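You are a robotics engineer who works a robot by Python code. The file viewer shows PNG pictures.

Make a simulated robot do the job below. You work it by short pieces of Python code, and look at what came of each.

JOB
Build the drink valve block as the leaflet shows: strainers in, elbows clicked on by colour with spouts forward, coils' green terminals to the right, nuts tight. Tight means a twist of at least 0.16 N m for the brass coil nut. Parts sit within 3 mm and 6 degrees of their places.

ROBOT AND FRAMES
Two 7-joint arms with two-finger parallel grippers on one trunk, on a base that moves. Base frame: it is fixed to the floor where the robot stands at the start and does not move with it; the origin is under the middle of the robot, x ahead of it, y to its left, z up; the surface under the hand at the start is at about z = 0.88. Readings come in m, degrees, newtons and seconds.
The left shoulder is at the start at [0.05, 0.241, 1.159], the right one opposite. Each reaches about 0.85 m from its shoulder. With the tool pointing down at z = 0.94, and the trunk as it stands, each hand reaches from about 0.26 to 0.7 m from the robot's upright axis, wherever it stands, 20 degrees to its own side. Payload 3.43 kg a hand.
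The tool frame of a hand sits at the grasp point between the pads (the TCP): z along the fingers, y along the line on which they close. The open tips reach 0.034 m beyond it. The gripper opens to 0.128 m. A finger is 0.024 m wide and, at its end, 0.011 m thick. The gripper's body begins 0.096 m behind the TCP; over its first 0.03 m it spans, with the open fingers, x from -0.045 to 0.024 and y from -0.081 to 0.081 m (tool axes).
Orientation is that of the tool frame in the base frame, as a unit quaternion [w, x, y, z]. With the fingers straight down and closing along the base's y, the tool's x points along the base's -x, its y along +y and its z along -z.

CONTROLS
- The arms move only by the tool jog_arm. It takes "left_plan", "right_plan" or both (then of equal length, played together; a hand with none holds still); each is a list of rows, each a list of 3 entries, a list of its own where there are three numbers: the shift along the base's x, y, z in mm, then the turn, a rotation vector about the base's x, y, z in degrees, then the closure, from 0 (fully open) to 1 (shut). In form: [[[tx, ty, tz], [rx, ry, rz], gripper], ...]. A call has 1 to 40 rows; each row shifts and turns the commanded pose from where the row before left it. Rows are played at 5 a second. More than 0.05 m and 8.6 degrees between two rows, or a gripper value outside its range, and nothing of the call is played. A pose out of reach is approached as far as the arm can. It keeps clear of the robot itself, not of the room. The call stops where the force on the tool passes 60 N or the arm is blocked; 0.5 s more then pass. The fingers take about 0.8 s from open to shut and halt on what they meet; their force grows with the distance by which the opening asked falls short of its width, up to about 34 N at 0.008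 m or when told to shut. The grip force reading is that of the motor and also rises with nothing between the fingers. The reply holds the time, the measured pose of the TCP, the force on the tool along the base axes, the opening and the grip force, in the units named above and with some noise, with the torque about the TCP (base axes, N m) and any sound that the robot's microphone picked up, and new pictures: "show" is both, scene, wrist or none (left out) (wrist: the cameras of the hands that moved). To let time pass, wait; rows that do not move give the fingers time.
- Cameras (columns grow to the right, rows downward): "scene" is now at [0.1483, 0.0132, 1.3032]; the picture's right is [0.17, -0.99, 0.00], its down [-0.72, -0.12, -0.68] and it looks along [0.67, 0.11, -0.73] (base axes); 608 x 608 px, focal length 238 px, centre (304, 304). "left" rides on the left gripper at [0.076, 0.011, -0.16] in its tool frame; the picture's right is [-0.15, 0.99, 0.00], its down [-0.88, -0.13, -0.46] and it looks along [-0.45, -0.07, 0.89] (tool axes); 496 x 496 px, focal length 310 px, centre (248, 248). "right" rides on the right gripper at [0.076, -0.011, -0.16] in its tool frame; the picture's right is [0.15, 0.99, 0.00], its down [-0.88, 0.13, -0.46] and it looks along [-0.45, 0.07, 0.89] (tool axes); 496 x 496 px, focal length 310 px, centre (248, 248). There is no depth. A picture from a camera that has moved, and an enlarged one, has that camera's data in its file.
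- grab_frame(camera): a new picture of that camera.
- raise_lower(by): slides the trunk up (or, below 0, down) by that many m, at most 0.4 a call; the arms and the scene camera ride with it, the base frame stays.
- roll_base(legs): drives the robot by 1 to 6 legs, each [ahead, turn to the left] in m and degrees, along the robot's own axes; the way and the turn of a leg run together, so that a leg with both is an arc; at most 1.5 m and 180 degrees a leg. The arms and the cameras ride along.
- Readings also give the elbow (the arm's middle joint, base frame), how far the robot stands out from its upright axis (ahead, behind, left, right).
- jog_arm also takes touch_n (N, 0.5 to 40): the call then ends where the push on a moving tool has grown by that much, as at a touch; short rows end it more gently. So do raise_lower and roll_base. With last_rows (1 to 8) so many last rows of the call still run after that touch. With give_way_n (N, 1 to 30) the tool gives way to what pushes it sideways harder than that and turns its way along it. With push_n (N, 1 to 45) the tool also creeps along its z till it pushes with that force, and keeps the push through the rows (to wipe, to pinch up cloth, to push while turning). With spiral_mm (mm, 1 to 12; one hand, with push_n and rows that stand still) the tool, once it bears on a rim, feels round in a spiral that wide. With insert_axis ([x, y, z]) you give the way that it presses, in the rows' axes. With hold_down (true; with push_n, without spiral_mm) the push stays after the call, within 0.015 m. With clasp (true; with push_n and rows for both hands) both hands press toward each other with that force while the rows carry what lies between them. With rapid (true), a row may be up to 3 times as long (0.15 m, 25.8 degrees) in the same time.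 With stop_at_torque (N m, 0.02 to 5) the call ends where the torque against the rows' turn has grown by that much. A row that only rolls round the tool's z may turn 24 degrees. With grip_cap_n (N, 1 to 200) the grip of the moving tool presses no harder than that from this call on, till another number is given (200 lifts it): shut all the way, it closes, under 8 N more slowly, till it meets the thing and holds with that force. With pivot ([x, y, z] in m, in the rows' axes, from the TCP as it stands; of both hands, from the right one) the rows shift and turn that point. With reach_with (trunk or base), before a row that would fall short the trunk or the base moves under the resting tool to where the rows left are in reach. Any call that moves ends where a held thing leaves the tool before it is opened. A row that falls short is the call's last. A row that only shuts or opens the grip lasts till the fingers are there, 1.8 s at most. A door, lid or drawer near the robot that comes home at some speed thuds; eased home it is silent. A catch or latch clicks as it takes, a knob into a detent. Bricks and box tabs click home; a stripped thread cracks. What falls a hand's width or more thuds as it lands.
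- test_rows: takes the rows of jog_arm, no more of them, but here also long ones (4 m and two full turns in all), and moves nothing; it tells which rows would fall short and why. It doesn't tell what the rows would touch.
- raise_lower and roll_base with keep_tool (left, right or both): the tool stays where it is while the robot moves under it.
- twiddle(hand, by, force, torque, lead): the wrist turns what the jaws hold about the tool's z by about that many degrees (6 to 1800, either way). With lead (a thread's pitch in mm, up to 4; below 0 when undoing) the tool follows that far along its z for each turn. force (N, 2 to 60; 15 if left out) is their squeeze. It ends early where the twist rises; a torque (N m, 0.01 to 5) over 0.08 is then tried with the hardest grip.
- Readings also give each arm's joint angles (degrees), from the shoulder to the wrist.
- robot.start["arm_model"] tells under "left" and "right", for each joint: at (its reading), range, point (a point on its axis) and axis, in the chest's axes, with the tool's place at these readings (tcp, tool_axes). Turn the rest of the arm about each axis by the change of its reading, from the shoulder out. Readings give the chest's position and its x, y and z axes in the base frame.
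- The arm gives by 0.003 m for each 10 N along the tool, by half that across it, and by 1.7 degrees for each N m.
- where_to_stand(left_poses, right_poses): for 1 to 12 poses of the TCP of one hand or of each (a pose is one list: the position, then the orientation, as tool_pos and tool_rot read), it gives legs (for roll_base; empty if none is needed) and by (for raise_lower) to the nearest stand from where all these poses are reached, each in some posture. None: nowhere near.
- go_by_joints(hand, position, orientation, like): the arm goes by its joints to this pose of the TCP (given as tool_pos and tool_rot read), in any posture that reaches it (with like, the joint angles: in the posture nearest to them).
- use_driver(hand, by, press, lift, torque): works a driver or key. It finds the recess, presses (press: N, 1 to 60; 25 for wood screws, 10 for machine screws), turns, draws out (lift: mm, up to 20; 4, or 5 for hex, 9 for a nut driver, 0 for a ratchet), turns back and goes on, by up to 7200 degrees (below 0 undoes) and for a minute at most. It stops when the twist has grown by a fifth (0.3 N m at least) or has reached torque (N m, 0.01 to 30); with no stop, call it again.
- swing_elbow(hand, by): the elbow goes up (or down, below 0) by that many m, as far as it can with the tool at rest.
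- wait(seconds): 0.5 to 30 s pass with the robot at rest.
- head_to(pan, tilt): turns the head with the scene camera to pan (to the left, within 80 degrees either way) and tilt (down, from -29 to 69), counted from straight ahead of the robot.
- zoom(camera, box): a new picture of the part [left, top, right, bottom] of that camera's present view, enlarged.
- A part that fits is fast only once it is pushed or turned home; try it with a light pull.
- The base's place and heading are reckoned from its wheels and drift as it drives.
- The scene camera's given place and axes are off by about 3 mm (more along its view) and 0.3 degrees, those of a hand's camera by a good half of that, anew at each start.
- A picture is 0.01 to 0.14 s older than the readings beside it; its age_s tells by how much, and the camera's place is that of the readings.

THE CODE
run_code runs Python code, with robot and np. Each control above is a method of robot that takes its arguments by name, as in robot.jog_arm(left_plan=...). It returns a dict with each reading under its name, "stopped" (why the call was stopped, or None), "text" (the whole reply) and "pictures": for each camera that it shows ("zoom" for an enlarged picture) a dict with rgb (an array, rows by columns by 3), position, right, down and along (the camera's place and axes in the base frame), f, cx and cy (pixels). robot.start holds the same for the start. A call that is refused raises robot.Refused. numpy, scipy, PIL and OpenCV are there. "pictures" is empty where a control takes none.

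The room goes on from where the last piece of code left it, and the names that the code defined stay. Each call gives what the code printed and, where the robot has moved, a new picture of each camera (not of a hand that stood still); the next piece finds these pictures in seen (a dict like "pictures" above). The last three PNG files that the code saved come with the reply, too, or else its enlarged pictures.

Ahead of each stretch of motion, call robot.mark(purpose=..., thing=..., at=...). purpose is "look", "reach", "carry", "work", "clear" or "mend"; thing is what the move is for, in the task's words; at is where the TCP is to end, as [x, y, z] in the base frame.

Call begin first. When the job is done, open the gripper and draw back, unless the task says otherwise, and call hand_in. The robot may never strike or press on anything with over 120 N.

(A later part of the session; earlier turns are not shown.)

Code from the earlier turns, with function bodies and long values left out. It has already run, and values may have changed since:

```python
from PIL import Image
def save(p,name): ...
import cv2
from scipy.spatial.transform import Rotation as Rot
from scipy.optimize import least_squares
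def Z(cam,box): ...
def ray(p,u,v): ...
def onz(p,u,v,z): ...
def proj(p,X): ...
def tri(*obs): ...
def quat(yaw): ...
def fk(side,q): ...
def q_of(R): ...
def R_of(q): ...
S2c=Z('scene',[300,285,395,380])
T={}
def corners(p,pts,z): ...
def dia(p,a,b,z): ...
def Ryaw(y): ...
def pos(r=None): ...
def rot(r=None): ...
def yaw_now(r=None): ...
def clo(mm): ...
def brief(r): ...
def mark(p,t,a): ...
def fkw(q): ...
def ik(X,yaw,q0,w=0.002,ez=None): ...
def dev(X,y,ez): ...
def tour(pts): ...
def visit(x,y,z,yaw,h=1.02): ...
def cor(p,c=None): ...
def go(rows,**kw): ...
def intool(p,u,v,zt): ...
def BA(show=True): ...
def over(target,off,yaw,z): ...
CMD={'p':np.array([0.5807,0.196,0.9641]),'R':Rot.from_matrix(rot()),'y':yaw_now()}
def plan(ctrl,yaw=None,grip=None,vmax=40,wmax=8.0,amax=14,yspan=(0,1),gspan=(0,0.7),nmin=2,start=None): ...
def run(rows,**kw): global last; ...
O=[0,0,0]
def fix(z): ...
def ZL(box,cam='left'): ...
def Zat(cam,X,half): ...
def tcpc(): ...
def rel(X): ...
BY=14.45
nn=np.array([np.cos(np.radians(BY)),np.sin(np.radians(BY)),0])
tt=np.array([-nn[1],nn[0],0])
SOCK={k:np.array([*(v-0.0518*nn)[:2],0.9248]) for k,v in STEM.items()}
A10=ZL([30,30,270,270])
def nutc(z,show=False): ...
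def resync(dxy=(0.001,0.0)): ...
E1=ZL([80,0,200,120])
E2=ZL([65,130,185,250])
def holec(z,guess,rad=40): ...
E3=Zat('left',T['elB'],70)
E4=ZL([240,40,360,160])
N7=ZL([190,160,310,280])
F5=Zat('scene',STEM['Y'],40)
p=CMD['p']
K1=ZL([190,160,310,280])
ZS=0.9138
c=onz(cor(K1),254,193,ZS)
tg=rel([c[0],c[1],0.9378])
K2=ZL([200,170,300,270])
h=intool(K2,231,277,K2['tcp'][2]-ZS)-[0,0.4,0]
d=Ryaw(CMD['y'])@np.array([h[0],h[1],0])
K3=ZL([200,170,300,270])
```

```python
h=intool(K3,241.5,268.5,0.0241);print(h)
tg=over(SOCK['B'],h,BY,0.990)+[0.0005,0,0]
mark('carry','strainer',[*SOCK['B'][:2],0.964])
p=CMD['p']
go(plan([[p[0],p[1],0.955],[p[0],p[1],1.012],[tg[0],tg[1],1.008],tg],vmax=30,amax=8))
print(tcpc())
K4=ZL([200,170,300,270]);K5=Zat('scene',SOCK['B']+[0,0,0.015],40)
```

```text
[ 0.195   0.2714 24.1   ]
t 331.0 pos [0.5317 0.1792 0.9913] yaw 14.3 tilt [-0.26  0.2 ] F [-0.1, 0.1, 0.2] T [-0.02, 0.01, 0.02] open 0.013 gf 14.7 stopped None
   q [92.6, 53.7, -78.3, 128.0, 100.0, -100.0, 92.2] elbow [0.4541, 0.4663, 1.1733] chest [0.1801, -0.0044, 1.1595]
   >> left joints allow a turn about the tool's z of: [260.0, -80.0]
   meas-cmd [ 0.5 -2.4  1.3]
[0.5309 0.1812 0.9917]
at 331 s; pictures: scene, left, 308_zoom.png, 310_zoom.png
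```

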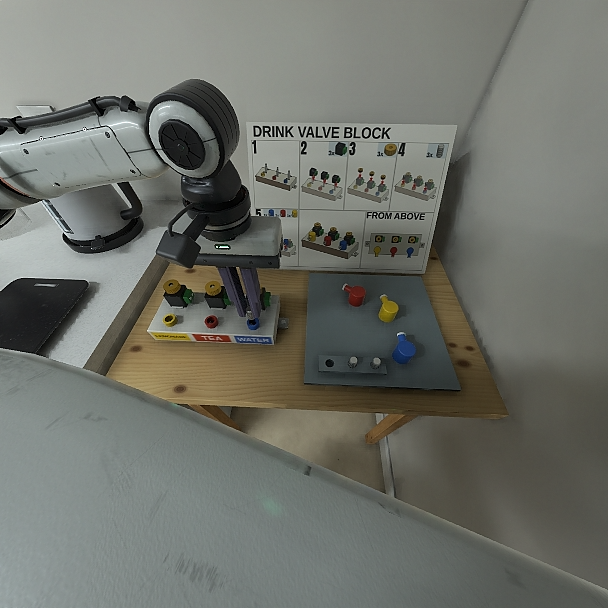

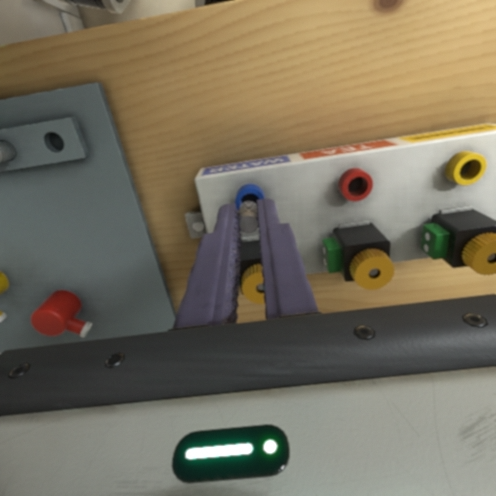

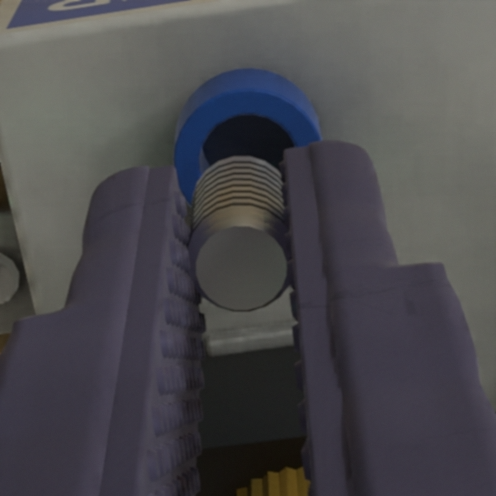

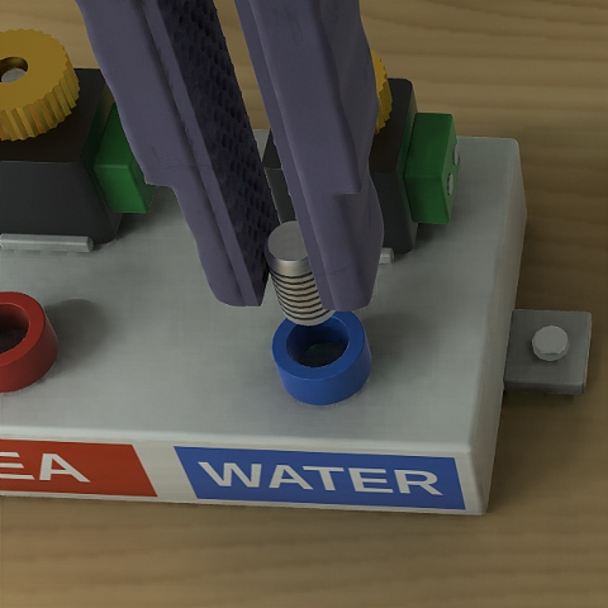

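```python
def circ(z,sets,zz):
    q=cor(z);P=[(np.array([onz(q,u,v,zz)[:2] for u,v in pts]),r_) for pts,r_ in sets]
    s=least_squares(lambda c:np.concatenate([(np.linalg.norm(p-c,axis=1)-r_)*1000 for p,r_ in P]),np.mean([p.mean(0) for p,_ in P],0)+0.002*nn[:2])
    print('res',np.round(s.fun,2));return np.r_[s.x,zz]
c=circ(K4,[([(203,152),(215,127),(248,115),(280,124),(295,145)],0.0075),([(174,160),(190,118),(248,91),(300,110),(321,143)],0.0115)],0.9257)
h=intool(K4,241.5,268.5,0.0241);cb=K4['tcp']+K4['R']@np.array([h[0],h[1],50])/1000
d=(c-cb)*1000;print(c,cb,d)
assert np.hypot(*d[:2])<3
rows=[[[d[0],d[1],-4],O,1.0],[[0,0,-5],O,1.0]]+[[[0,0,-3],O,1.0]]*7
r=go(rows,touch_n=5)
print(tcpc())
K4=ZL([200,170,300,270]);K5=Zat('scene',SOCK['B']+[0,0,0.015],40)
```

```text
res [-0.22  0.24  0.1   0.23  0.03  0.   -0.05 -0.21 -0.19 -0.14]
[0.5303 0.1828 0.9257] [0.5304 0.1815 0.9417] [ -0.0565   1.3178 -16.0173]
t 333.4 pos [0.5308 0.1805 0.9645] yaw 14.3 tilt [-0.16  0.33] F [-0.4, -1.0, 0.8] T [-0.01, 0.01, -0.03] open 0.013 gf 14.6 stopped stopped in row 9 (left hand): the force on the tool changed by as much as was asked; the commanded pose now lies on the row's line, as far along as the tool got
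   q [89.1, 54.6, -80.2, 129.2, 95.5, -97.5, 91.8] elbow [0.4469, 0.4647, 1.1607] chest [0.18, -0.0044, 1.1595]
   >> left joints allow a turn about the tool's z of: [260.0, -80.0]
   >> stopped in row 9 (left hand): the force on the tool changed by as much as was asked; the commanded pose now lies on the row's line, as far along as the tool got
   meas-cmd [-0.3 -2.4  0. ]
[0.5309 0.182  0.963 ]
at 333 s; pictures: scene, left, 315_zoom.png, 317_zoom.png
```

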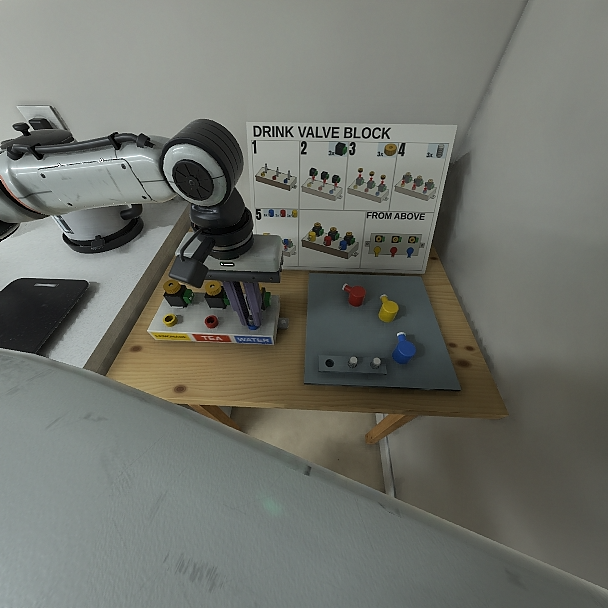

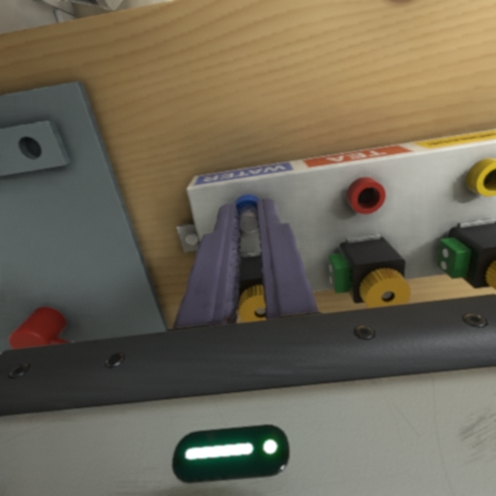

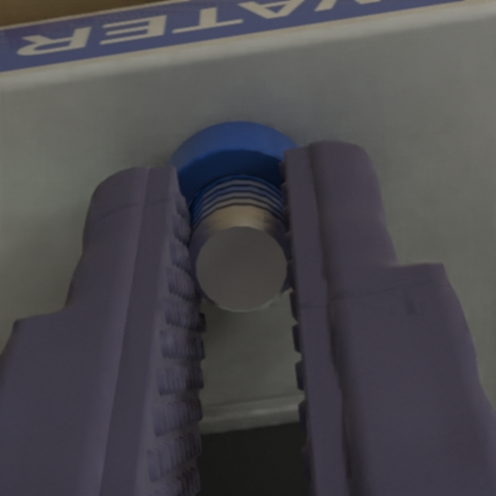

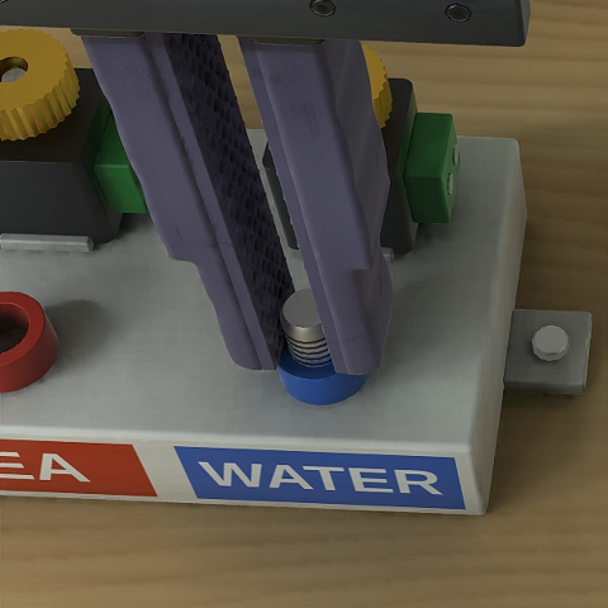

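```python
mark('clear','strainer',[*CMD['p'][:2],1.0])
run([[O,O,clo(27)]])
tg=np.array([*T['str2'][:2],0.964])+[0.0,0.0005,0];p=CMD['p']
mark('reach','strainer',[*T['str2'][:2],0.938])
go(plan([[p[0],p[1],0.98],[p[0],p[1],1.005],[tg[0],tg[1],1.0],[tg[0],tg[1],0.98],tg],vmax=36,amax=10))
print(tcpc())
K1=ZL([200,170,300,270]);K5=Zat('scene',SOCK['B']+[0,0,0.015],40)
```

```text
t 334.1 pos [0.5308 0.1805 0.9645] yaw 14.3 tilt [-0.16  0.33] F [0.5, -0.6, 0.1] T [0.01, -0.01, -0.02] open 0.0268 gf 0.0 stopped None
   q [89.1, 54.6, -80.2, 129.2, 95.5, -97.5, 91.8] elbow [0.4469, 0.4647, 1.1607] chest [0.1801, -0.0044, 1.1595]
   >> left_mean force: [-0.03, 0.1, 0.63]
   >> right_mean force: [-0.37, -0.25, 0.21]
   >> left joints allow a turn about the tool's z of: [260.0, -80.0]
   meas-cmd [-0.3 -2.4  0. ]
t 336.7 pos [ 0.5164 -0.015   0.964 ] yaw 13.8 tilt [-0.11 -0.01] F [-0.3, -0.6, 0.4] T [-0.01, -0.01, 0.01] open 0.0268 gf 0.0 stopped None
   q [92.1, 15.3, -84.5, 112.1, 94.4, -94.8, 113.5] elbow [0.5501, 0.2855, 1.1723] chest [0.1801, -0.0044, 1.1592]
   >> left joints allow a turn about the tool's z of: [280.0, -60.0]
   meas-cmd [-1.2 -2.3  0. ]
[ 0.5173 -0.0142  0.963 ]
at 337 s; pictures: scene, left, 323_zoom.png, 325_zoom.png
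```

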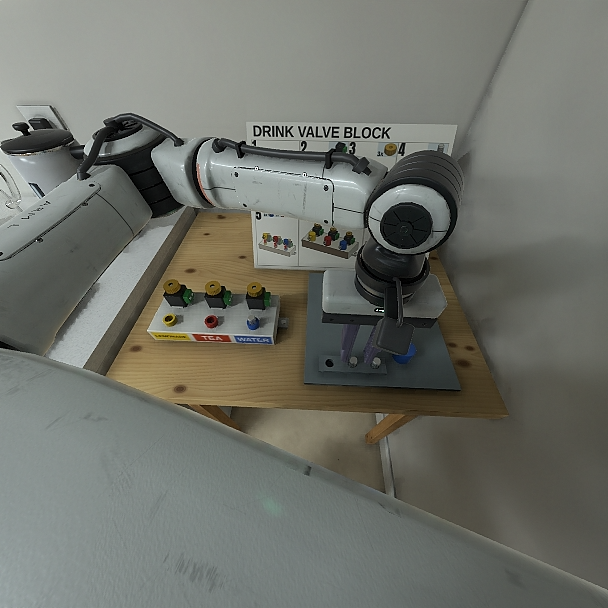

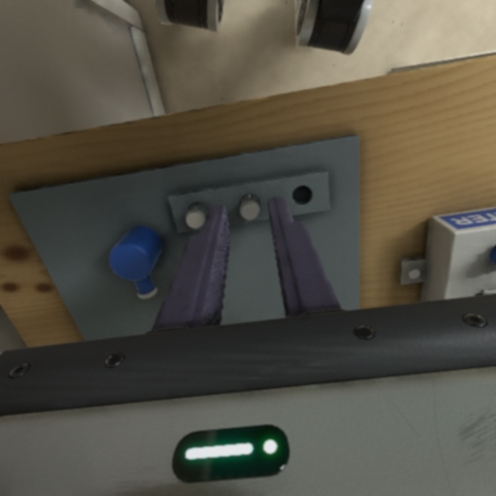

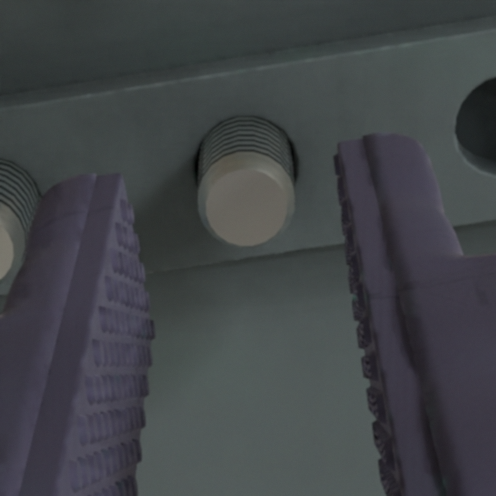

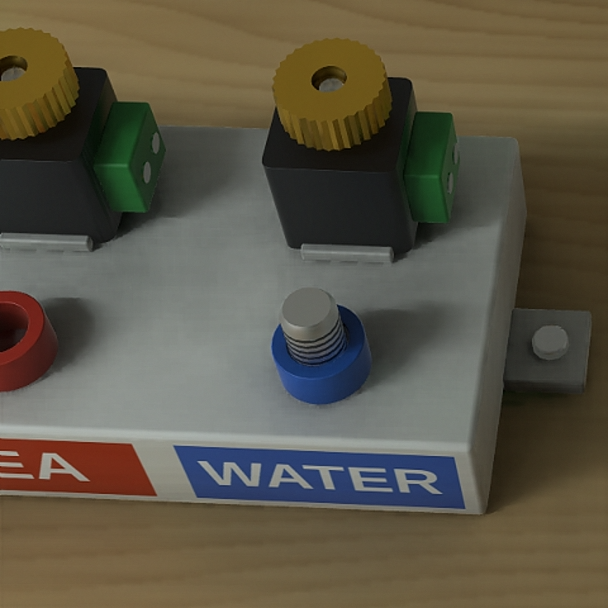

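```python
c=onz(cor(K1),246.5,207,ZS);print(c)
tg=rel([c[0],c[1],0.9378])-0.0004*tt
go(plan([tg+[0,0,0.014],tg],vmax=12,amax=6,grip=clo(23)))
print(tcpc())
r=run([[O,O,1.0]],grip_cap_n=15)
zpick=tcpc()[2];print(tcpc())
K3=ZL([200,170,300,270])
assert 0.011<r['left_opening']<0.015
tg=np.array([*SOCK['R'][:2],0.990])+[0.0008,0.0008,0]
mark('carry','strainer',[*SOCK['R'][:2],0.964])
p=CMD['p']
go(plan([[p[0],p[1],0.955],[p[0],p[1],1.017],[tg[0]-0.005,tg[1]-0.05,1.014],[tg[0],tg[1],1.012],tg],vmax=36,amax=8))
print(tcpc())
K4=ZL([200,170,300,270]);K5=Zat('scene',SOCK['R']+[0,0,0.015],40)
```

```text
[ 0.5179 -0.0131  0.9138]
t 338.2 pos [ 0.5169 -0.0133  0.9383] yaw 13.8 tilt [-0.23 -0.03] F [-0.6, 0.3, 0.0] T [0.03, -0.01, 0.0] open 0.0235 gf 0.0 stopped None
   q [89.7, 15.8, -86.8, 112.5, 91.1, -93.0, 113.2] elbow [0.5491, 0.2856, 1.1584] chest [0.1801, -0.0044, 1.1591]
   >> left joints allow a turn about the tool's z of: [280.0, -60.0]
   meas-cmd [-1.4 -1.3 -0.5]
[ 0.5172 -0.0117  0.9383]
t 339.3 pos [ 0.5168 -0.0133  0.9383] yaw 13.8 tilt [-0.23 -0.03] F [-0.3, -0.6, -0.2] T [-0.03, 0.02, 0.02] open 0.0126 gf 15.0 stopped None
   q [89.7, 15.8, -86.8, 112.5, 91.1, -93.0, 113.2] elbow [0.5491, 0.2856, 1.1584] chest [0.1801, -0.0044, 1.1591]
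   >> left_mean force: [0.08, 0.09, -0.14]
   >> right_mean force: [0.14, -0.12, 0.11]
   >> left joints allow a turn about the tool's z of: [280.0, -60.0]
   meas-cmd [-1.5 -1.3 -0.5]
[ 0.5171 -0.0118  0.9382]
t 342.6 pos [0.5104 0.2576 0.9874] yaw 13.2 tilt [-0.25  0.2 ] F [-0.8, 0.6, -0.7] T [0.01, -0.02, 0.0] open 0.0126 gf 14.6 stopped None
   q [88.0, 71.3, -72.9, 133.6, 100.2, -101.7, 79.2] elbow [0.3711, 0.5152, 1.1623] chest [0.1801, -0.0044, 1.1594]
   >> left joints allow a turn about the tool's z of: [250.0, -90.0]
   meas-cmd [-0.1 -2.4 -2.6]
[0.5106 0.2584 0.9883]
at 343 s; pictures: scene, left, 334_zoom.png, 338_zoom.png, 340_zoom.png
```

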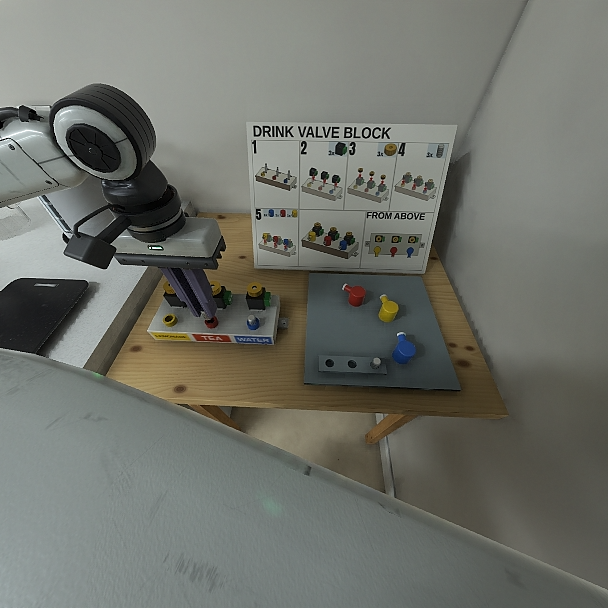

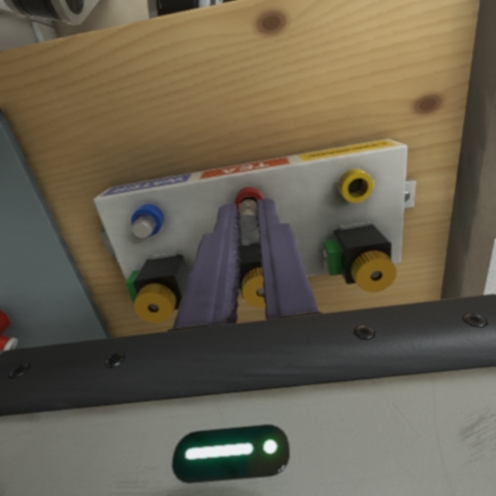

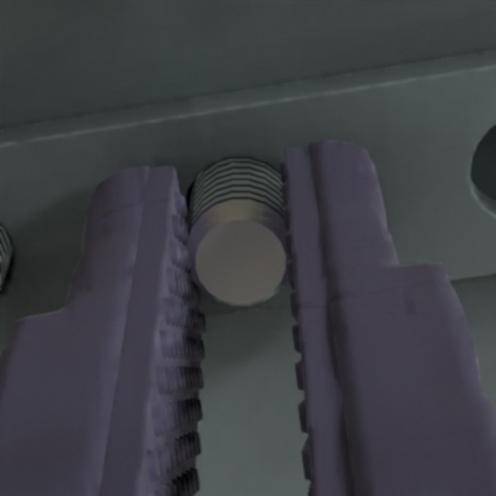

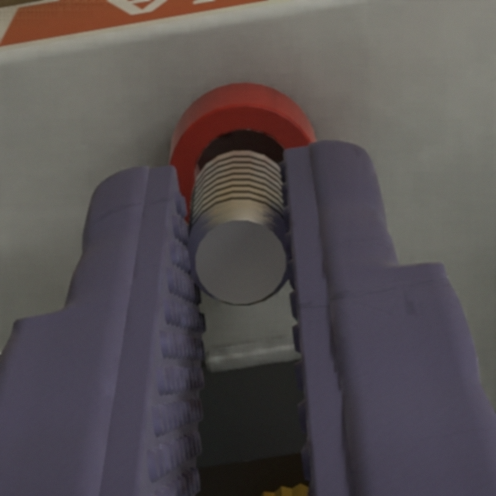

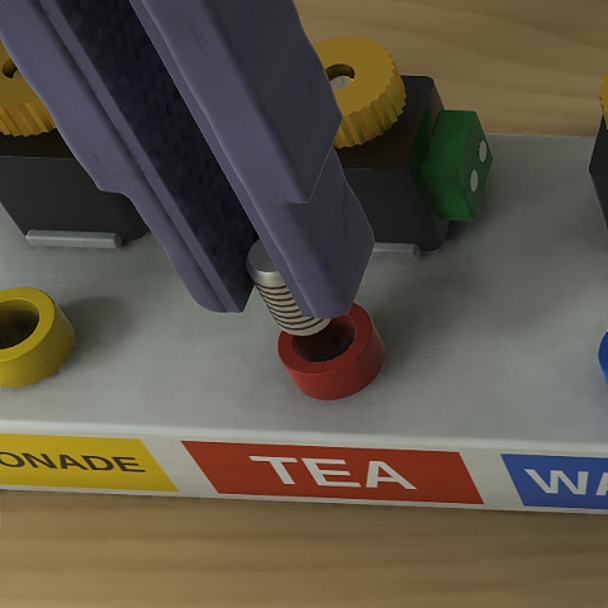

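```python
c=circ(K4,[([(197,163),(211,141),(243,129),(272,138),(284,150)],0.0075),([(170,165),(186,131),(243,106),(295,123),(311,143)],0.0115)],0.9257)
h=intool(K4,240.5,262,0.0244);cb=K4['tcp']+K4['R']@np.array([h[0],h[1],50])/1000
d=(c-cb)*1000;print(c,cb,d)
assert np.hypot(*d[:2])<3
rows=[[[d[0],d[1],-3],O,1.0],[[0,0,-4],O,1.0]]+[[[0,0,-3],O,1.0]]*7
r=go(rows,touch_n=5)
print(tcpc())
K4=ZL([200,170,300,270]);K5=Zat('scene',SOCK['R']+[0,0,0.015],40)
```

```text
res [ 0.    0.19  0.22  0.07 -0.04 -0.13 -0.08 -0.26 -0.03 -0.07]
[0.5114 0.2594 0.9257] [0.5094 0.2585 0.9383] [  2.0179   0.8417 -12.5755]
t 345.2 pos [0.5116 0.259  0.9652] yaw 13.3 tilt [-0.24  0.09] F [-0.2, -0.6, 0.6] T [-0.01, -0.01, 0.01] open 0.0126 gf 15.0 stopped stopped in row 9 (left hand): the force on the tool changed by as much as was asked; the commanded pose now lies on the row's line, as far along as the tool got
   q [84.7, 72.0, -74.6, 134.1, 96.0, -98.8, 78.3] elbow [0.3676, 0.5195, 1.1546] chest [0.18, -0.0044, 1.1594]
   >> left joints allow a turn about the tool's z of: [250.0, -90.0]
   >> stopped in row 9 (left hand): the force on the tool changed by as much as was asked; the commanded pose now lies on the row's line, as far along as the tool got
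   meas-cmd [-0.9 -1.9  0. ]
[0.5111 0.259  0.9642]
at 345 s; pictures: scene, left, 345_zoom.png, 347_zoom.png
```

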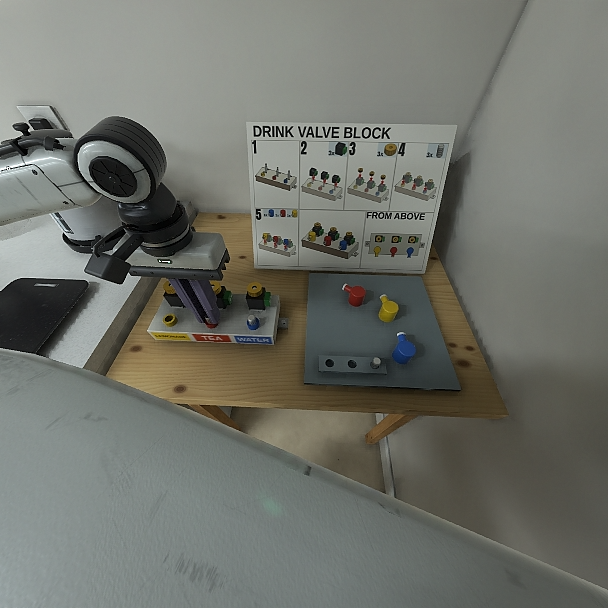

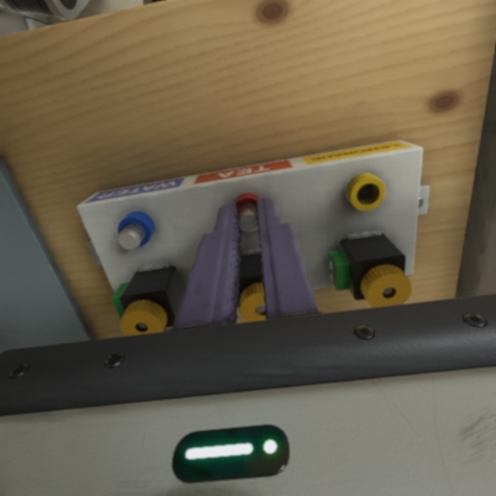

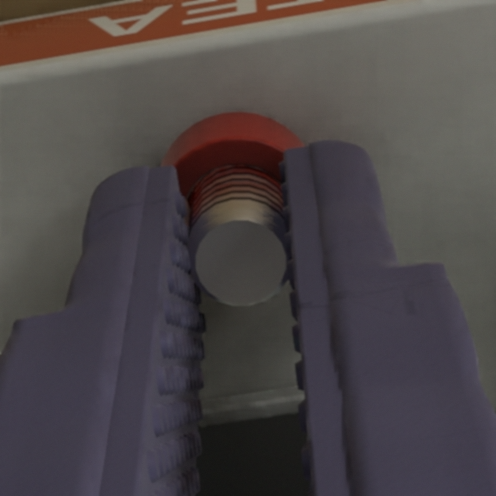

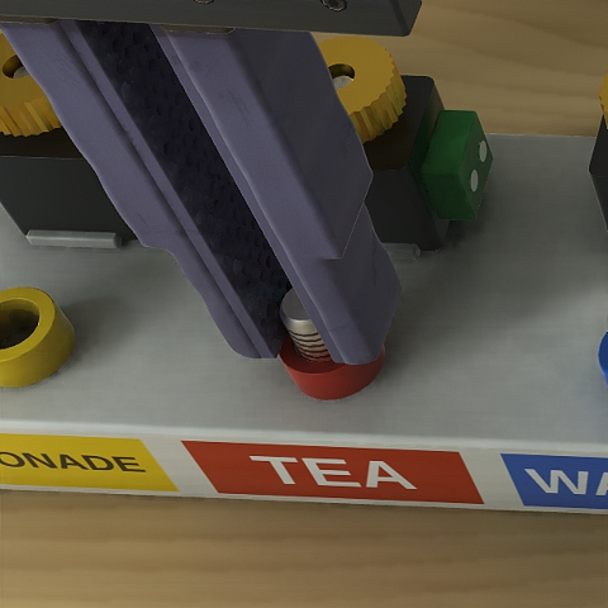

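```python
mark('clear','strainer',[*CMD['p'][:2],1.0])
run([[O,O,clo(27)]])
tg=np.array([*T['str3'][:2],0.964])+[0.001,0.001,0];p=CMD['p']
mark('reach','strainer',[*T['str3'][:2],0.938])
go(plan([[p[0],p[1],0.98],[p[0],p[1],1.008],[tg[0],tg[1],1.002],[tg[0],tg[1],0.98],tg],vmax=40,amax=10))
print(tcpc())
K1=ZL([200,170,300,270]);K5=Zat('scene',SOCK['R']+[0,0,0.015],60)
```

```text
t 345.9 pos [0.5128 0.2588 0.9631] yaw 13.3 tilt [-0.24  0.09] F [0.4, 0.1, -0.4] T [0.05, 0.02, -0.01] open 0.0271 gf 0.2 stopped None
   q [84.6, 72.2, -74.6, 134.0, 96.0, -98.8, 78.1] elbow [0.3676, 0.5195, 1.1546] chest [0.1801, -0.0044, 1.1594]
   >> left_mean force: [-0.28, -0.87, -0.13]
   >> right_mean force: [-0.12, -0.1, 0.03]
   >> left joints allow a turn about the tool's z of: [250.0, -90.0]
   meas-cmd [ 0.3 -2.1 -2.1]
t 349.2 pos [ 0.5292 -0.0535  0.9625] yaw 12.7 tilt [-0.01  0.11] F [0.1, -0.9, 0.6] T [-0.01, 0.0, -0.01] open 0.0271 gf 0.0 stopped None
   q [90.2, 8.1, -83.1, 103.7, 91.9, -96.8, 111.1] elbow [0.5524, 0.2458, 1.1623] chest [0.1801, -0.0044, 1.1593]
   >> left joints allow a turn about the tool's z of: [280.0, -60.0]
   meas-cmd [ 0.4 -2.5 -1.5]
[ 0.529  -0.0536  0.9621]
at 349 s; pictures: scene, left, 353_zoom.png, 355_zoom.png
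```

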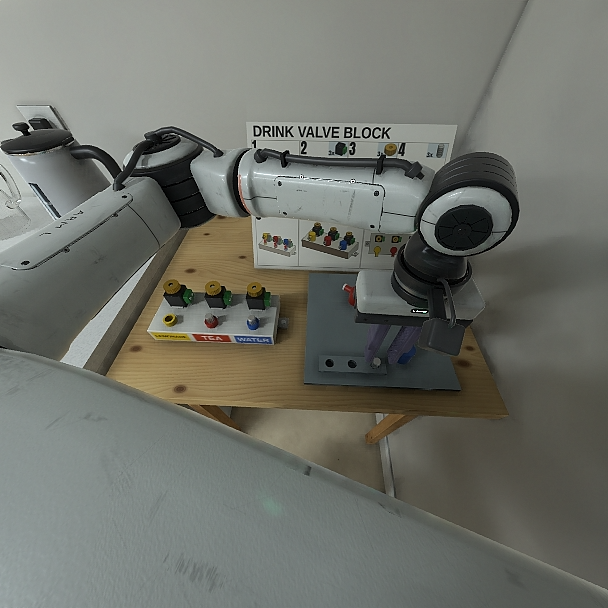

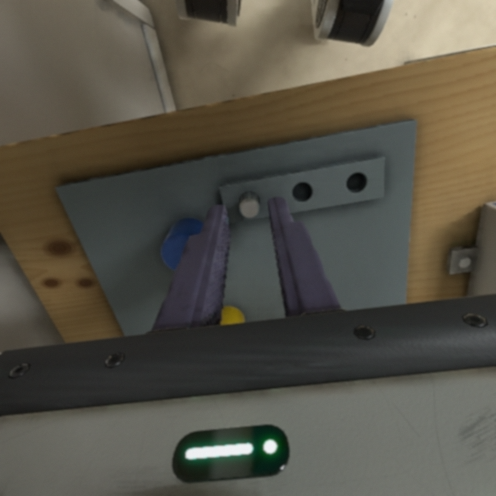

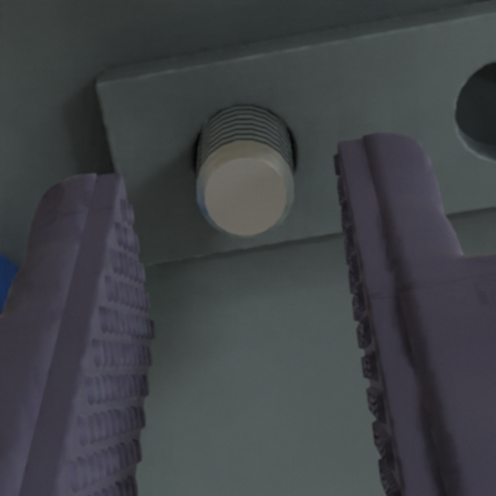

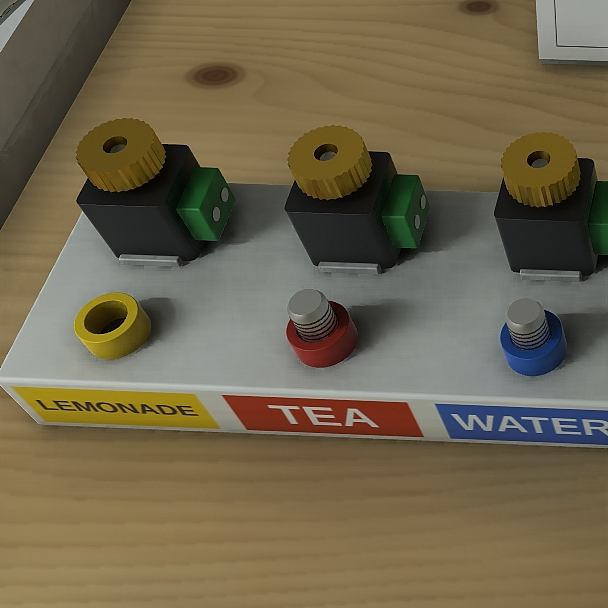

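```python
def sync_y():
    R=CMD['R'].as_matrix();y=np.degrees(np.arctan2(-R[1,0],-R[0,0]));CMD['y']+=((y-CMD['y']+180)%360-180)
_plan=plan
def plan(*a,**k):
    sync_y();return _plan(*a,**k)
print(CMD['y']);sync_y();print(CMD['y'])
c=onz(cor(K1),245.5,196,ZS);print(c)
tg=rel([c[0],c[1],0.9378])-0.0006*tt
go(plan([tg+[0,0,0.014],tg],yaw=BY,vmax=12,amax=6,grip=clo(23)))
print(tcpc())
r=run([[O,O,1.0]],grip_cap_n=15)
zpick=tcpc()[2];print(tcpc())
K3=ZL([200,170,300,270])
assert 0.011<r['left_opening']<0.015
tg=np.array([*SOCK['Y'][:2],0.991])+[0.001,0.0008,0]
mark('carry','strainer',[*SOCK['Y'][:2],0.964])
p=CMD['p']
rows=plan([[p[0],p[1],0.955],[p[0],p[1],1.018],[tg[0]+0.005,tg[1]-0.05,1.015],[tg[0],tg[1],1.013],tg],vmax=40,amax=9)
print(robot.test_rows(left_plan=rows+[[[0,0,-27],O,1],[[0,0,45],O,1],[[70,-430,0],[0,0,-170],1],[[0,0,-70],O,1]])['text'])
go(rows)
print(tcpc())
K4=ZL([200,170,300,270]);K5=Zat('scene',SOCK['Y']+[0,0,0.015],40)
```

```text
12.853882029591885
13.119923331329032
[ 0.5276 -0.0528  0.9138]
t 350.5 pos [ 0.5257 -0.053   0.9377] yaw 14.4 tilt [-0.13  0.1 ] F [-0.1, 0.2, 0.3] T [0.01, 0.01, -0.01] open 0.0239 gf 0.0 stopped None
   q [87.8, 8.4, -85.3, 104.5, 89.1, -94.9, 113.1] elbow [0.5513, 0.2452, 1.1476] chest [0.1801, -0.0044, 1.1593]
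   >> left joints allow a turn about the tool's z of: [280.0, -60.0]
   meas-cmd [-1.9 -2.2 -2. ]
[ 0.5258 -0.0516  0.9357]
t 351.7 pos [ 0.5253 -0.0512  0.939 ] yaw 14.4 tilt [-0.13  0.1 ] F [0.9, 0.2, 0.1] T [0.01, -0.01, -0.02] open 0.0129 gf 13.2 stopped None
   q [87.8, 8.4, -85.2, 104.6, 89.2, -94.9, 113.1] elbow [0.5513, 0.2452, 1.1476] chest [0.1801, -0.0044, 1.1593]
   >> left_mean force: [-0.24, -0.16, -0.18]
   >> right_mean force: [0.12, -0.22, 0.02]
   >> left joints allow a turn about the tool's z of: [280.0, -60.0]
   meas-cmd [-2.3 -0.4 -0.7]
[ 0.5272 -0.0522  0.9381]
every row is in reach
t 355.4 pos [0.4905 0.3369 0.99  ] yaw 14.4 tilt [-0.13  0.1 ] F [0.3, 0.5, -0.2] T [0.01, 0.0, -0.03] open 0.0129 gf 13.7 stopped None
   q [87.6, 88.8, -72.3, 133.7, 100.6, -101.2, 62.9] elbow [0.2816, 0.5448, 1.1651] chest [0.1801, -0.0044, 1.1596]
   >> left joints allow a turn about the tool's z of: [230.0, -110.0]
   meas-cmd [-0.2 -0.6 -1. ]
[0.4904 0.3368 0.9887]
at 355 s; pictures: scene, left, 364_zoom.png, 369_zoom.png, 371_zoom.png
```

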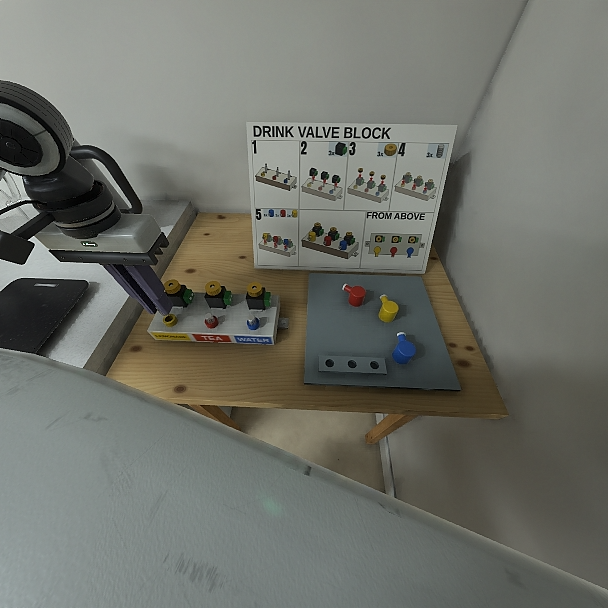

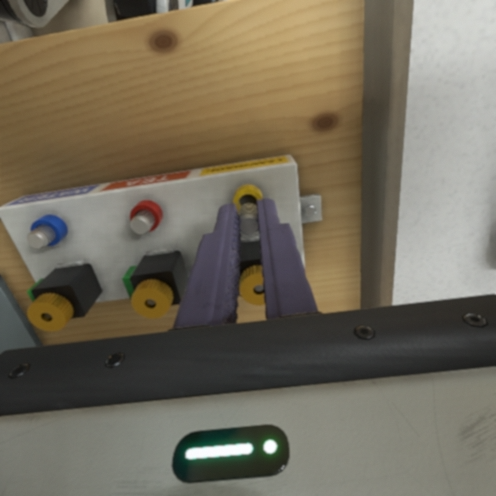

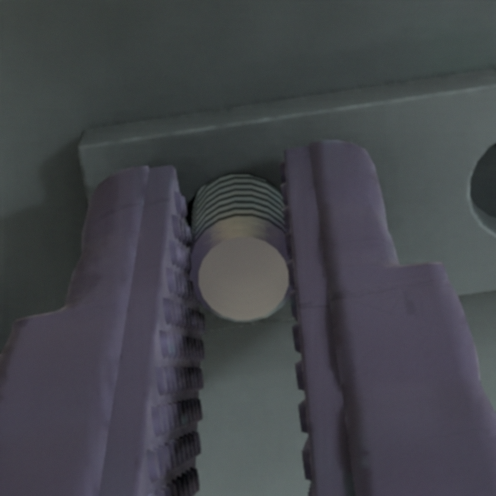

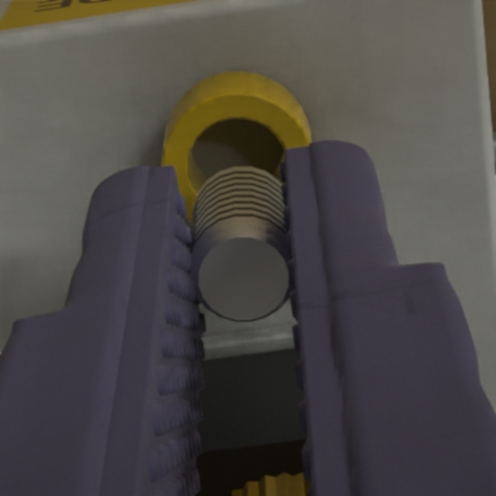

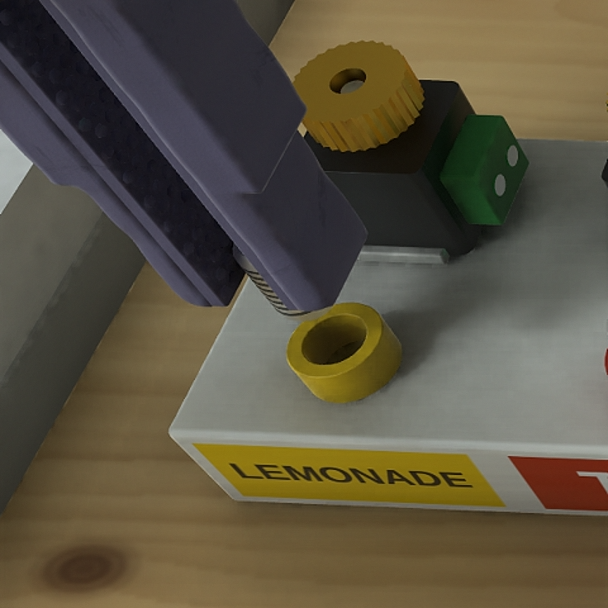

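```python
c=circ(K4,[([(187,168),(201,133),(236,118),(268,128),(283,148)],0.0075),([(161,163),(178,121),(236,95),(288,113),(308,143)],0.0115)],0.9257)
h=intool(K4,243.5,278,0.0243);cb=K4['tcp']+K4['R']@np.array([h[0],h[1],50])/1000
d=(c-cb)*1000;print(c,cb,d)
assert np.hypot(*d[:2])<3
rows=[[[d[0],d[1],-4],O,1.0],[[0,0,-4],O,1.0]]+[[[0,0,-3],O,1.0]]*7
r=go(rows,touch_n=5)
print(tcpc())
K4=ZL([200,170,300,270]);K5=Zat('scene',SOCK['Y']+[0,0,0.015],40);E5=ZL([330,270,430,370],'scene')
```

```text
res [ 0.03  0.11  0.22  0.23  0.08 -0.04 -0.12 -0.28 -0.12 -0.16]
[0.4899 0.3364 0.9257] [0.4914 0.3375 0.9387] [ -1.5484  -1.0061 -12.9737]
t 357.8 pos [0.4882 0.3352 0.9645] yaw 14.4 tilt [-0.13  0.1 ] F [0.2, 0.1, 0.2] T [0.02, 0.02, 0.01] open 0.0129 gf 13.7 stopped stopped in row 9 (left hand): the force on the tool changed by as much as was asked; the commanded pose now lies on the row's line, as far along as the tool got
   q [84.1, 89.9, -74.6, 135.1, 96.8, -96.9, 62.6] elbow [0.2736, 0.542, 1.1634] chest [0.18, -0.0045, 1.1595]
   >> left joints allow a turn about the tool's z of: [230.0, -110.0]
   >> stopped in row 9 (left hand): the force on the tool changed by as much as was asked; the commanded pose now lies on the row's line, as far along as the tool got
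   meas-cmd [-1.  -1.3  0. ]
[0.4885 0.3349 0.9638]
at 358 s; pictures: scene, left, 376_zoom.png, 378_zoom.png, 379_zoom.png
```

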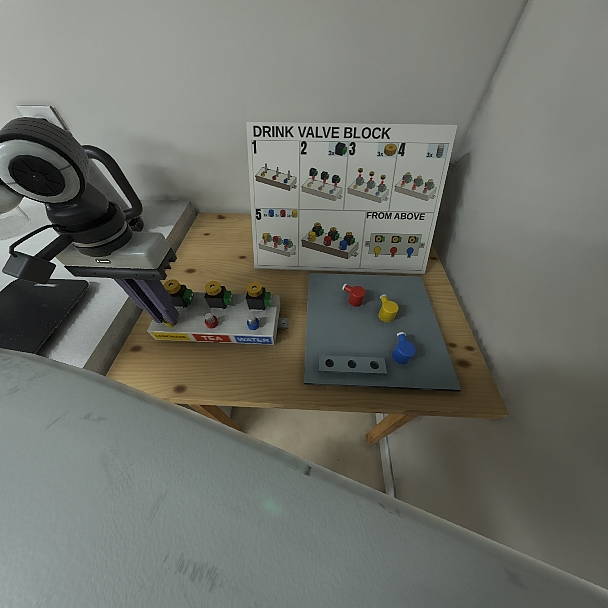

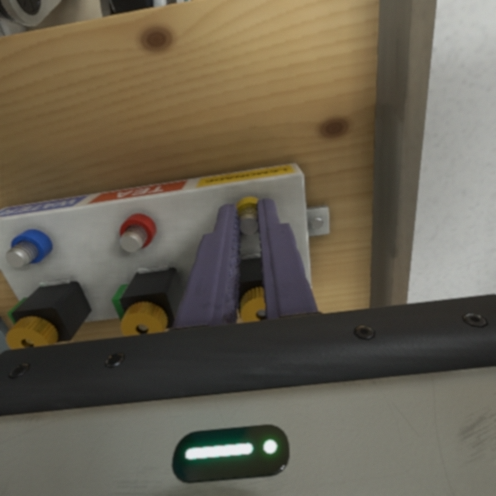

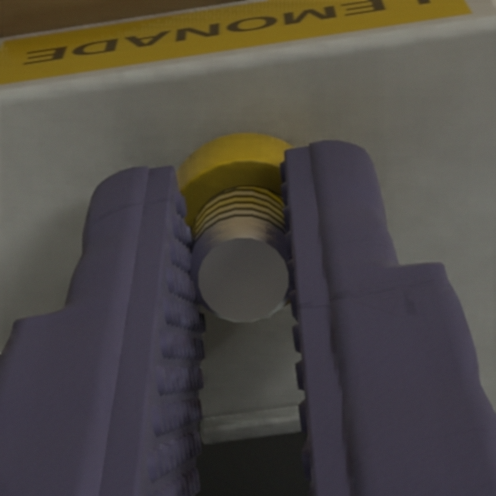

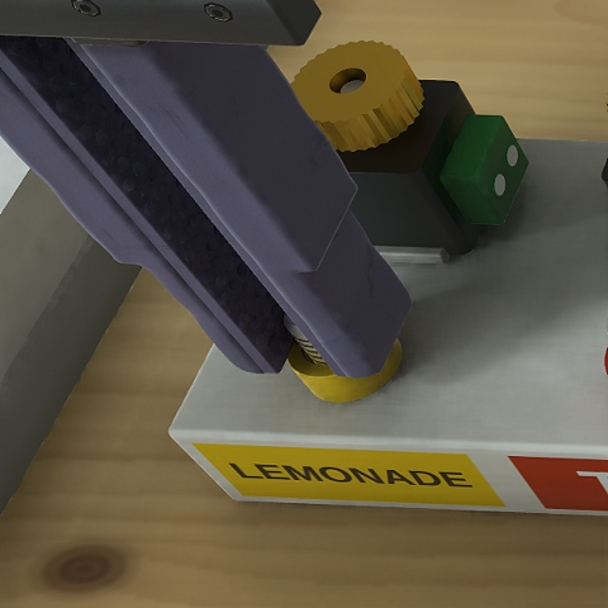

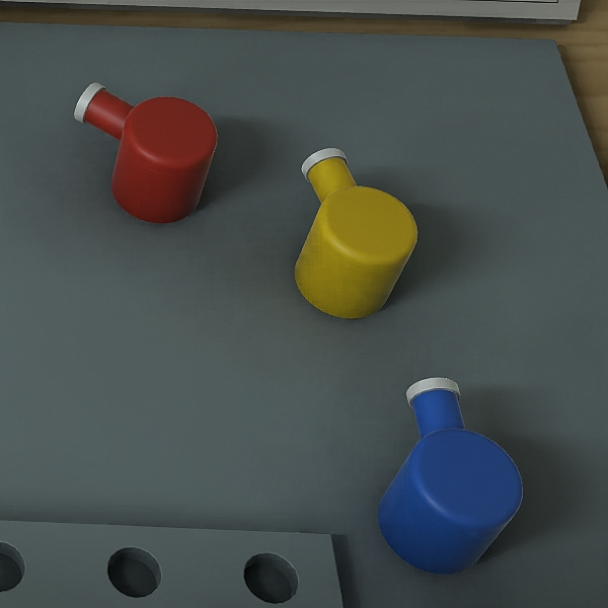

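```python
def emask(z,col):
    im=cv2.GaussianBlur(np.asarray(z['rgb'],np.uint8),(3,3),0).astype(float);r,g,b=im[...,0],im[...,1],im[...,2];s=r+g+b+15
    if col=='R': m=(r-g)/s>0.17
    if col=='Y': m=((g-b)/s>0.17)&(r>g*0.95)
    if col=='B': m=((b-r)/s>0.2)
    return m.astype(np.uint8)
ang=np.linspace(0,2*np.pi,60,endpoint=False)
def emodel(c,th,D,Rm=np.eye(3),org=np.zeros(3)):
    R,H,zs,L,rs=D;ca,sa=np.cos(ang),np.sin(ang)
    ring=lambda r,dz:np.stack([c[0]+r*ca,c[1]+r*sa,np.full(60,c[2]+dz)],1)
    body=np.r_[ring(R,-H),ring(R,-0.002),ring(R-0.0006,-0.0006),ring(R-0.002,0)]
    a=np.array([np.cos(np.radians(th)),np.sin(np.radians(th)),0]);b=np.array([-a[1],a[0],0])
    sr=lambda r,l:np.array(c)+[0,0,-zs]+a*l+r*(ca[:,None]*b+sa[:,None]*np.array([0,0,1]))
    return [P@Rm.T+org for P in (body,np.r_[sr(rs,0),sr(rs,L)],np.r_[sr(rs+0.0008,L),sr(rs+0.0008,L+0.003)])]
def hulls(q,M): return [cv2.convexHull(proj(q,P).astype(np.float32)) for P in M]
def sdist(Hh,pts):
    out=[]
    for h in Hh:
        h=h[:,0].astype(float);e=np.roll(h,-1,0)-h;n=np.stack([e[:,1],-e[:,0]],1);n/=np.linalg.norm(n,axis=1)[:,None]+1e-9
        if ((h.mean(0)-h[0])@n[0])>0:n=-n
        ok=np.linalg.norm(e,axis=1)>0.3
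        out.append((pts@n[ok].T-(h*n).sum(1)[ok]).max(1))
    return np.array(out)
def epts(z,col,near=None):
    m=emask(z,col);cs,_=cv2.findContours(m,cv2.RETR_EXTERNAL,cv2.CHAIN_APPROX_NONE);c=max(cs,key=cv2.contourArea)[:,0].astype(float)[::4]+0.5
    W=m.shape[0];return c[(c.min(1)>3)&(c.max(1)<W-3)]
V={'B':[E3,A10,E5],'Y':[E2,E4,A10,E5],'R':[E1,E5,S2c]}
PT={k:[(cor(z),epts(z,k)) for z in v] for k,v in V.items()}
cR=onz(cor(E5),171,132,0.9215)
x0=np.array([562.2,-97.6,20,647.5,-63.1,35,cR[0]*1000,cR[1]*1000,70,921.5,16,34.5,9,32,6])
def f(x):
    e=[]
    for i,k in enumerate('BYR'):
        M=emodel(np.array([x[3*i],x[3*i+1],x[9]])/1000,x[3*i+2],x[10:]/1000)
        for q,p in PT[k]:
            dd=(M[0][0]-q['position'])@q['along'];s=sdist(hulls(q,M),p)*dd/q['f']*1000
            u=s[:2].min(0);e.append(np.where(np.abs(s[2])<np.abs(u),s[2],u))
    return np.concatenate(e)
s=least_squares(f,x0,loss='soft_l1',f_scale=0.4,diff_step=None,jac=lambda x:np.stack([(f(x+np.eye(15)[i]*0.05)-f(x-np.eye(15)[i]*0.05))/0.1 for i in range(15)],1))
print(np.round(s.x,1),np.sqrt(np.mean(s.fun**2)));EX=s.x;ED=EX[10:]/1000
EL={k:(np.array([EX[3*i],EX[3*i+1],EX[9]])/1000,EX[3*i+2]) for i,k in enumerate('BYR')}
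def overlay(z,Ms):
    im=np.asarray(z['rgb'],np.uint8).copy()
    for M in Ms:
        for h in hulls(cor(z),M): cv2.polylines(im,[np.round(h*16).astype(np.int32)],True,(0,255,0),1,cv2.LINE_AA,4)
    return im
Image.fromarray(np.hstack([overlay(z,[emodel(*EL[k],ED)]) for k,z in (('B',E3),('Y',E4),('R',E1))])).save('fit.png')
```

```text
[562.9 -97.3  15.4 648.  -62.8  27.4 668.4   5.4  66.1 923.3  15.3  33.5  10.4  29.9   6.2] 0.9452027041214512
at 358 s; pictures: fit.png
```

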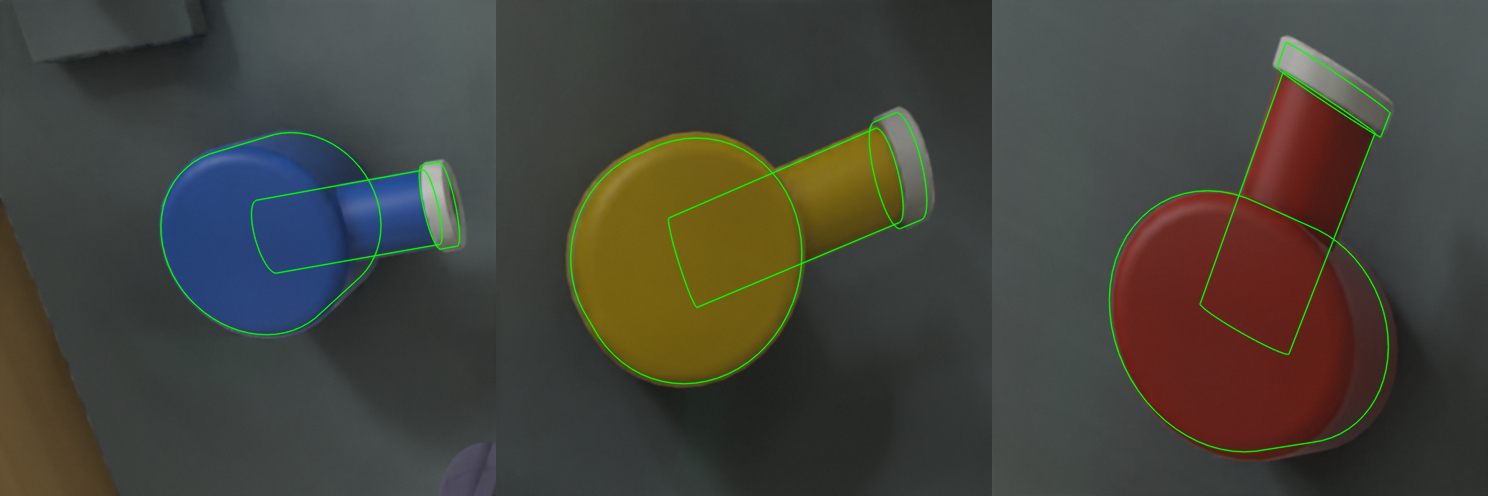

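```python
mark('clear','strainer',[*CMD['p'][:2],1.0])
run([[O,O,clo(30)]],grip_cap_n=200)
tg=np.array([*EL['B'][0][:2],0.975])+[0.0005,0.0005,0];p=CMD['p']
mark('reach','blue elbow',[*tg[:2],0.935])
go(plan([[p[0],p[1],0.98],[p[0],p[1],1.01],[tg[0],tg[1],1.01],[tg[0],tg[1],0.99],tg],yaw=15.4,grip=clo(47),gspan=(0.2,0.7),vmax=44,amax=10))
print(tcpc())
K1=ZL([180,150,320,290]);K5=Zat('scene',SOCK['R']+[0,0,0.015],62)
```

```text
t 358.4 pos [0.4881 0.3352 0.9645] yaw 14.4 tilt [-0.13  0.1 ] F [0.5, 0.5, -0.3] T [-0.03, 0.0, -0.03] open 0.0297 gf 0.0 stopped None
   q [84.1, 89.9, -74.6, 135.1, 96.8, -96.9, 62.6] elbow [0.2736, 0.542, 1.1634] chest [0.1801, -0.0044, 1.1595]
   >> left_mean force: [-0.08, -0.22, 0.08]
   >> right_mean force: [-0.43, 0.0, -0.27]
   >> left joints allow a turn about the tool's z of: [230.0, -110.0]
   meas-cmd [-1.1 -1.3  0. ]
t 362.1 pos [ 0.562  -0.0972  0.9769] yaw 15.3 tilt [-0.11 -0.02] F [-0.7, 0.3, -0.5] T [-0.02, -0.02, 0.02] open 0.047 gf 0.1 stopped None
   q [95.0, 0.2, -85.8, 88.5, 95.0, -94.4, 106.6] elbow [0.5482, 0.2006, 1.1909] chest [0.1797, -0.0032, 1.1601]
   >> left joints allow a turn about the tool's z of: [270.0, -80.0]
   meas-cmd [-1.4 -0.4  1.9]
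[ 0.5607 -0.0967  0.9761]
at 362 s; pictures: scene, left, 385_zoom.png, 387_zoom.png
```

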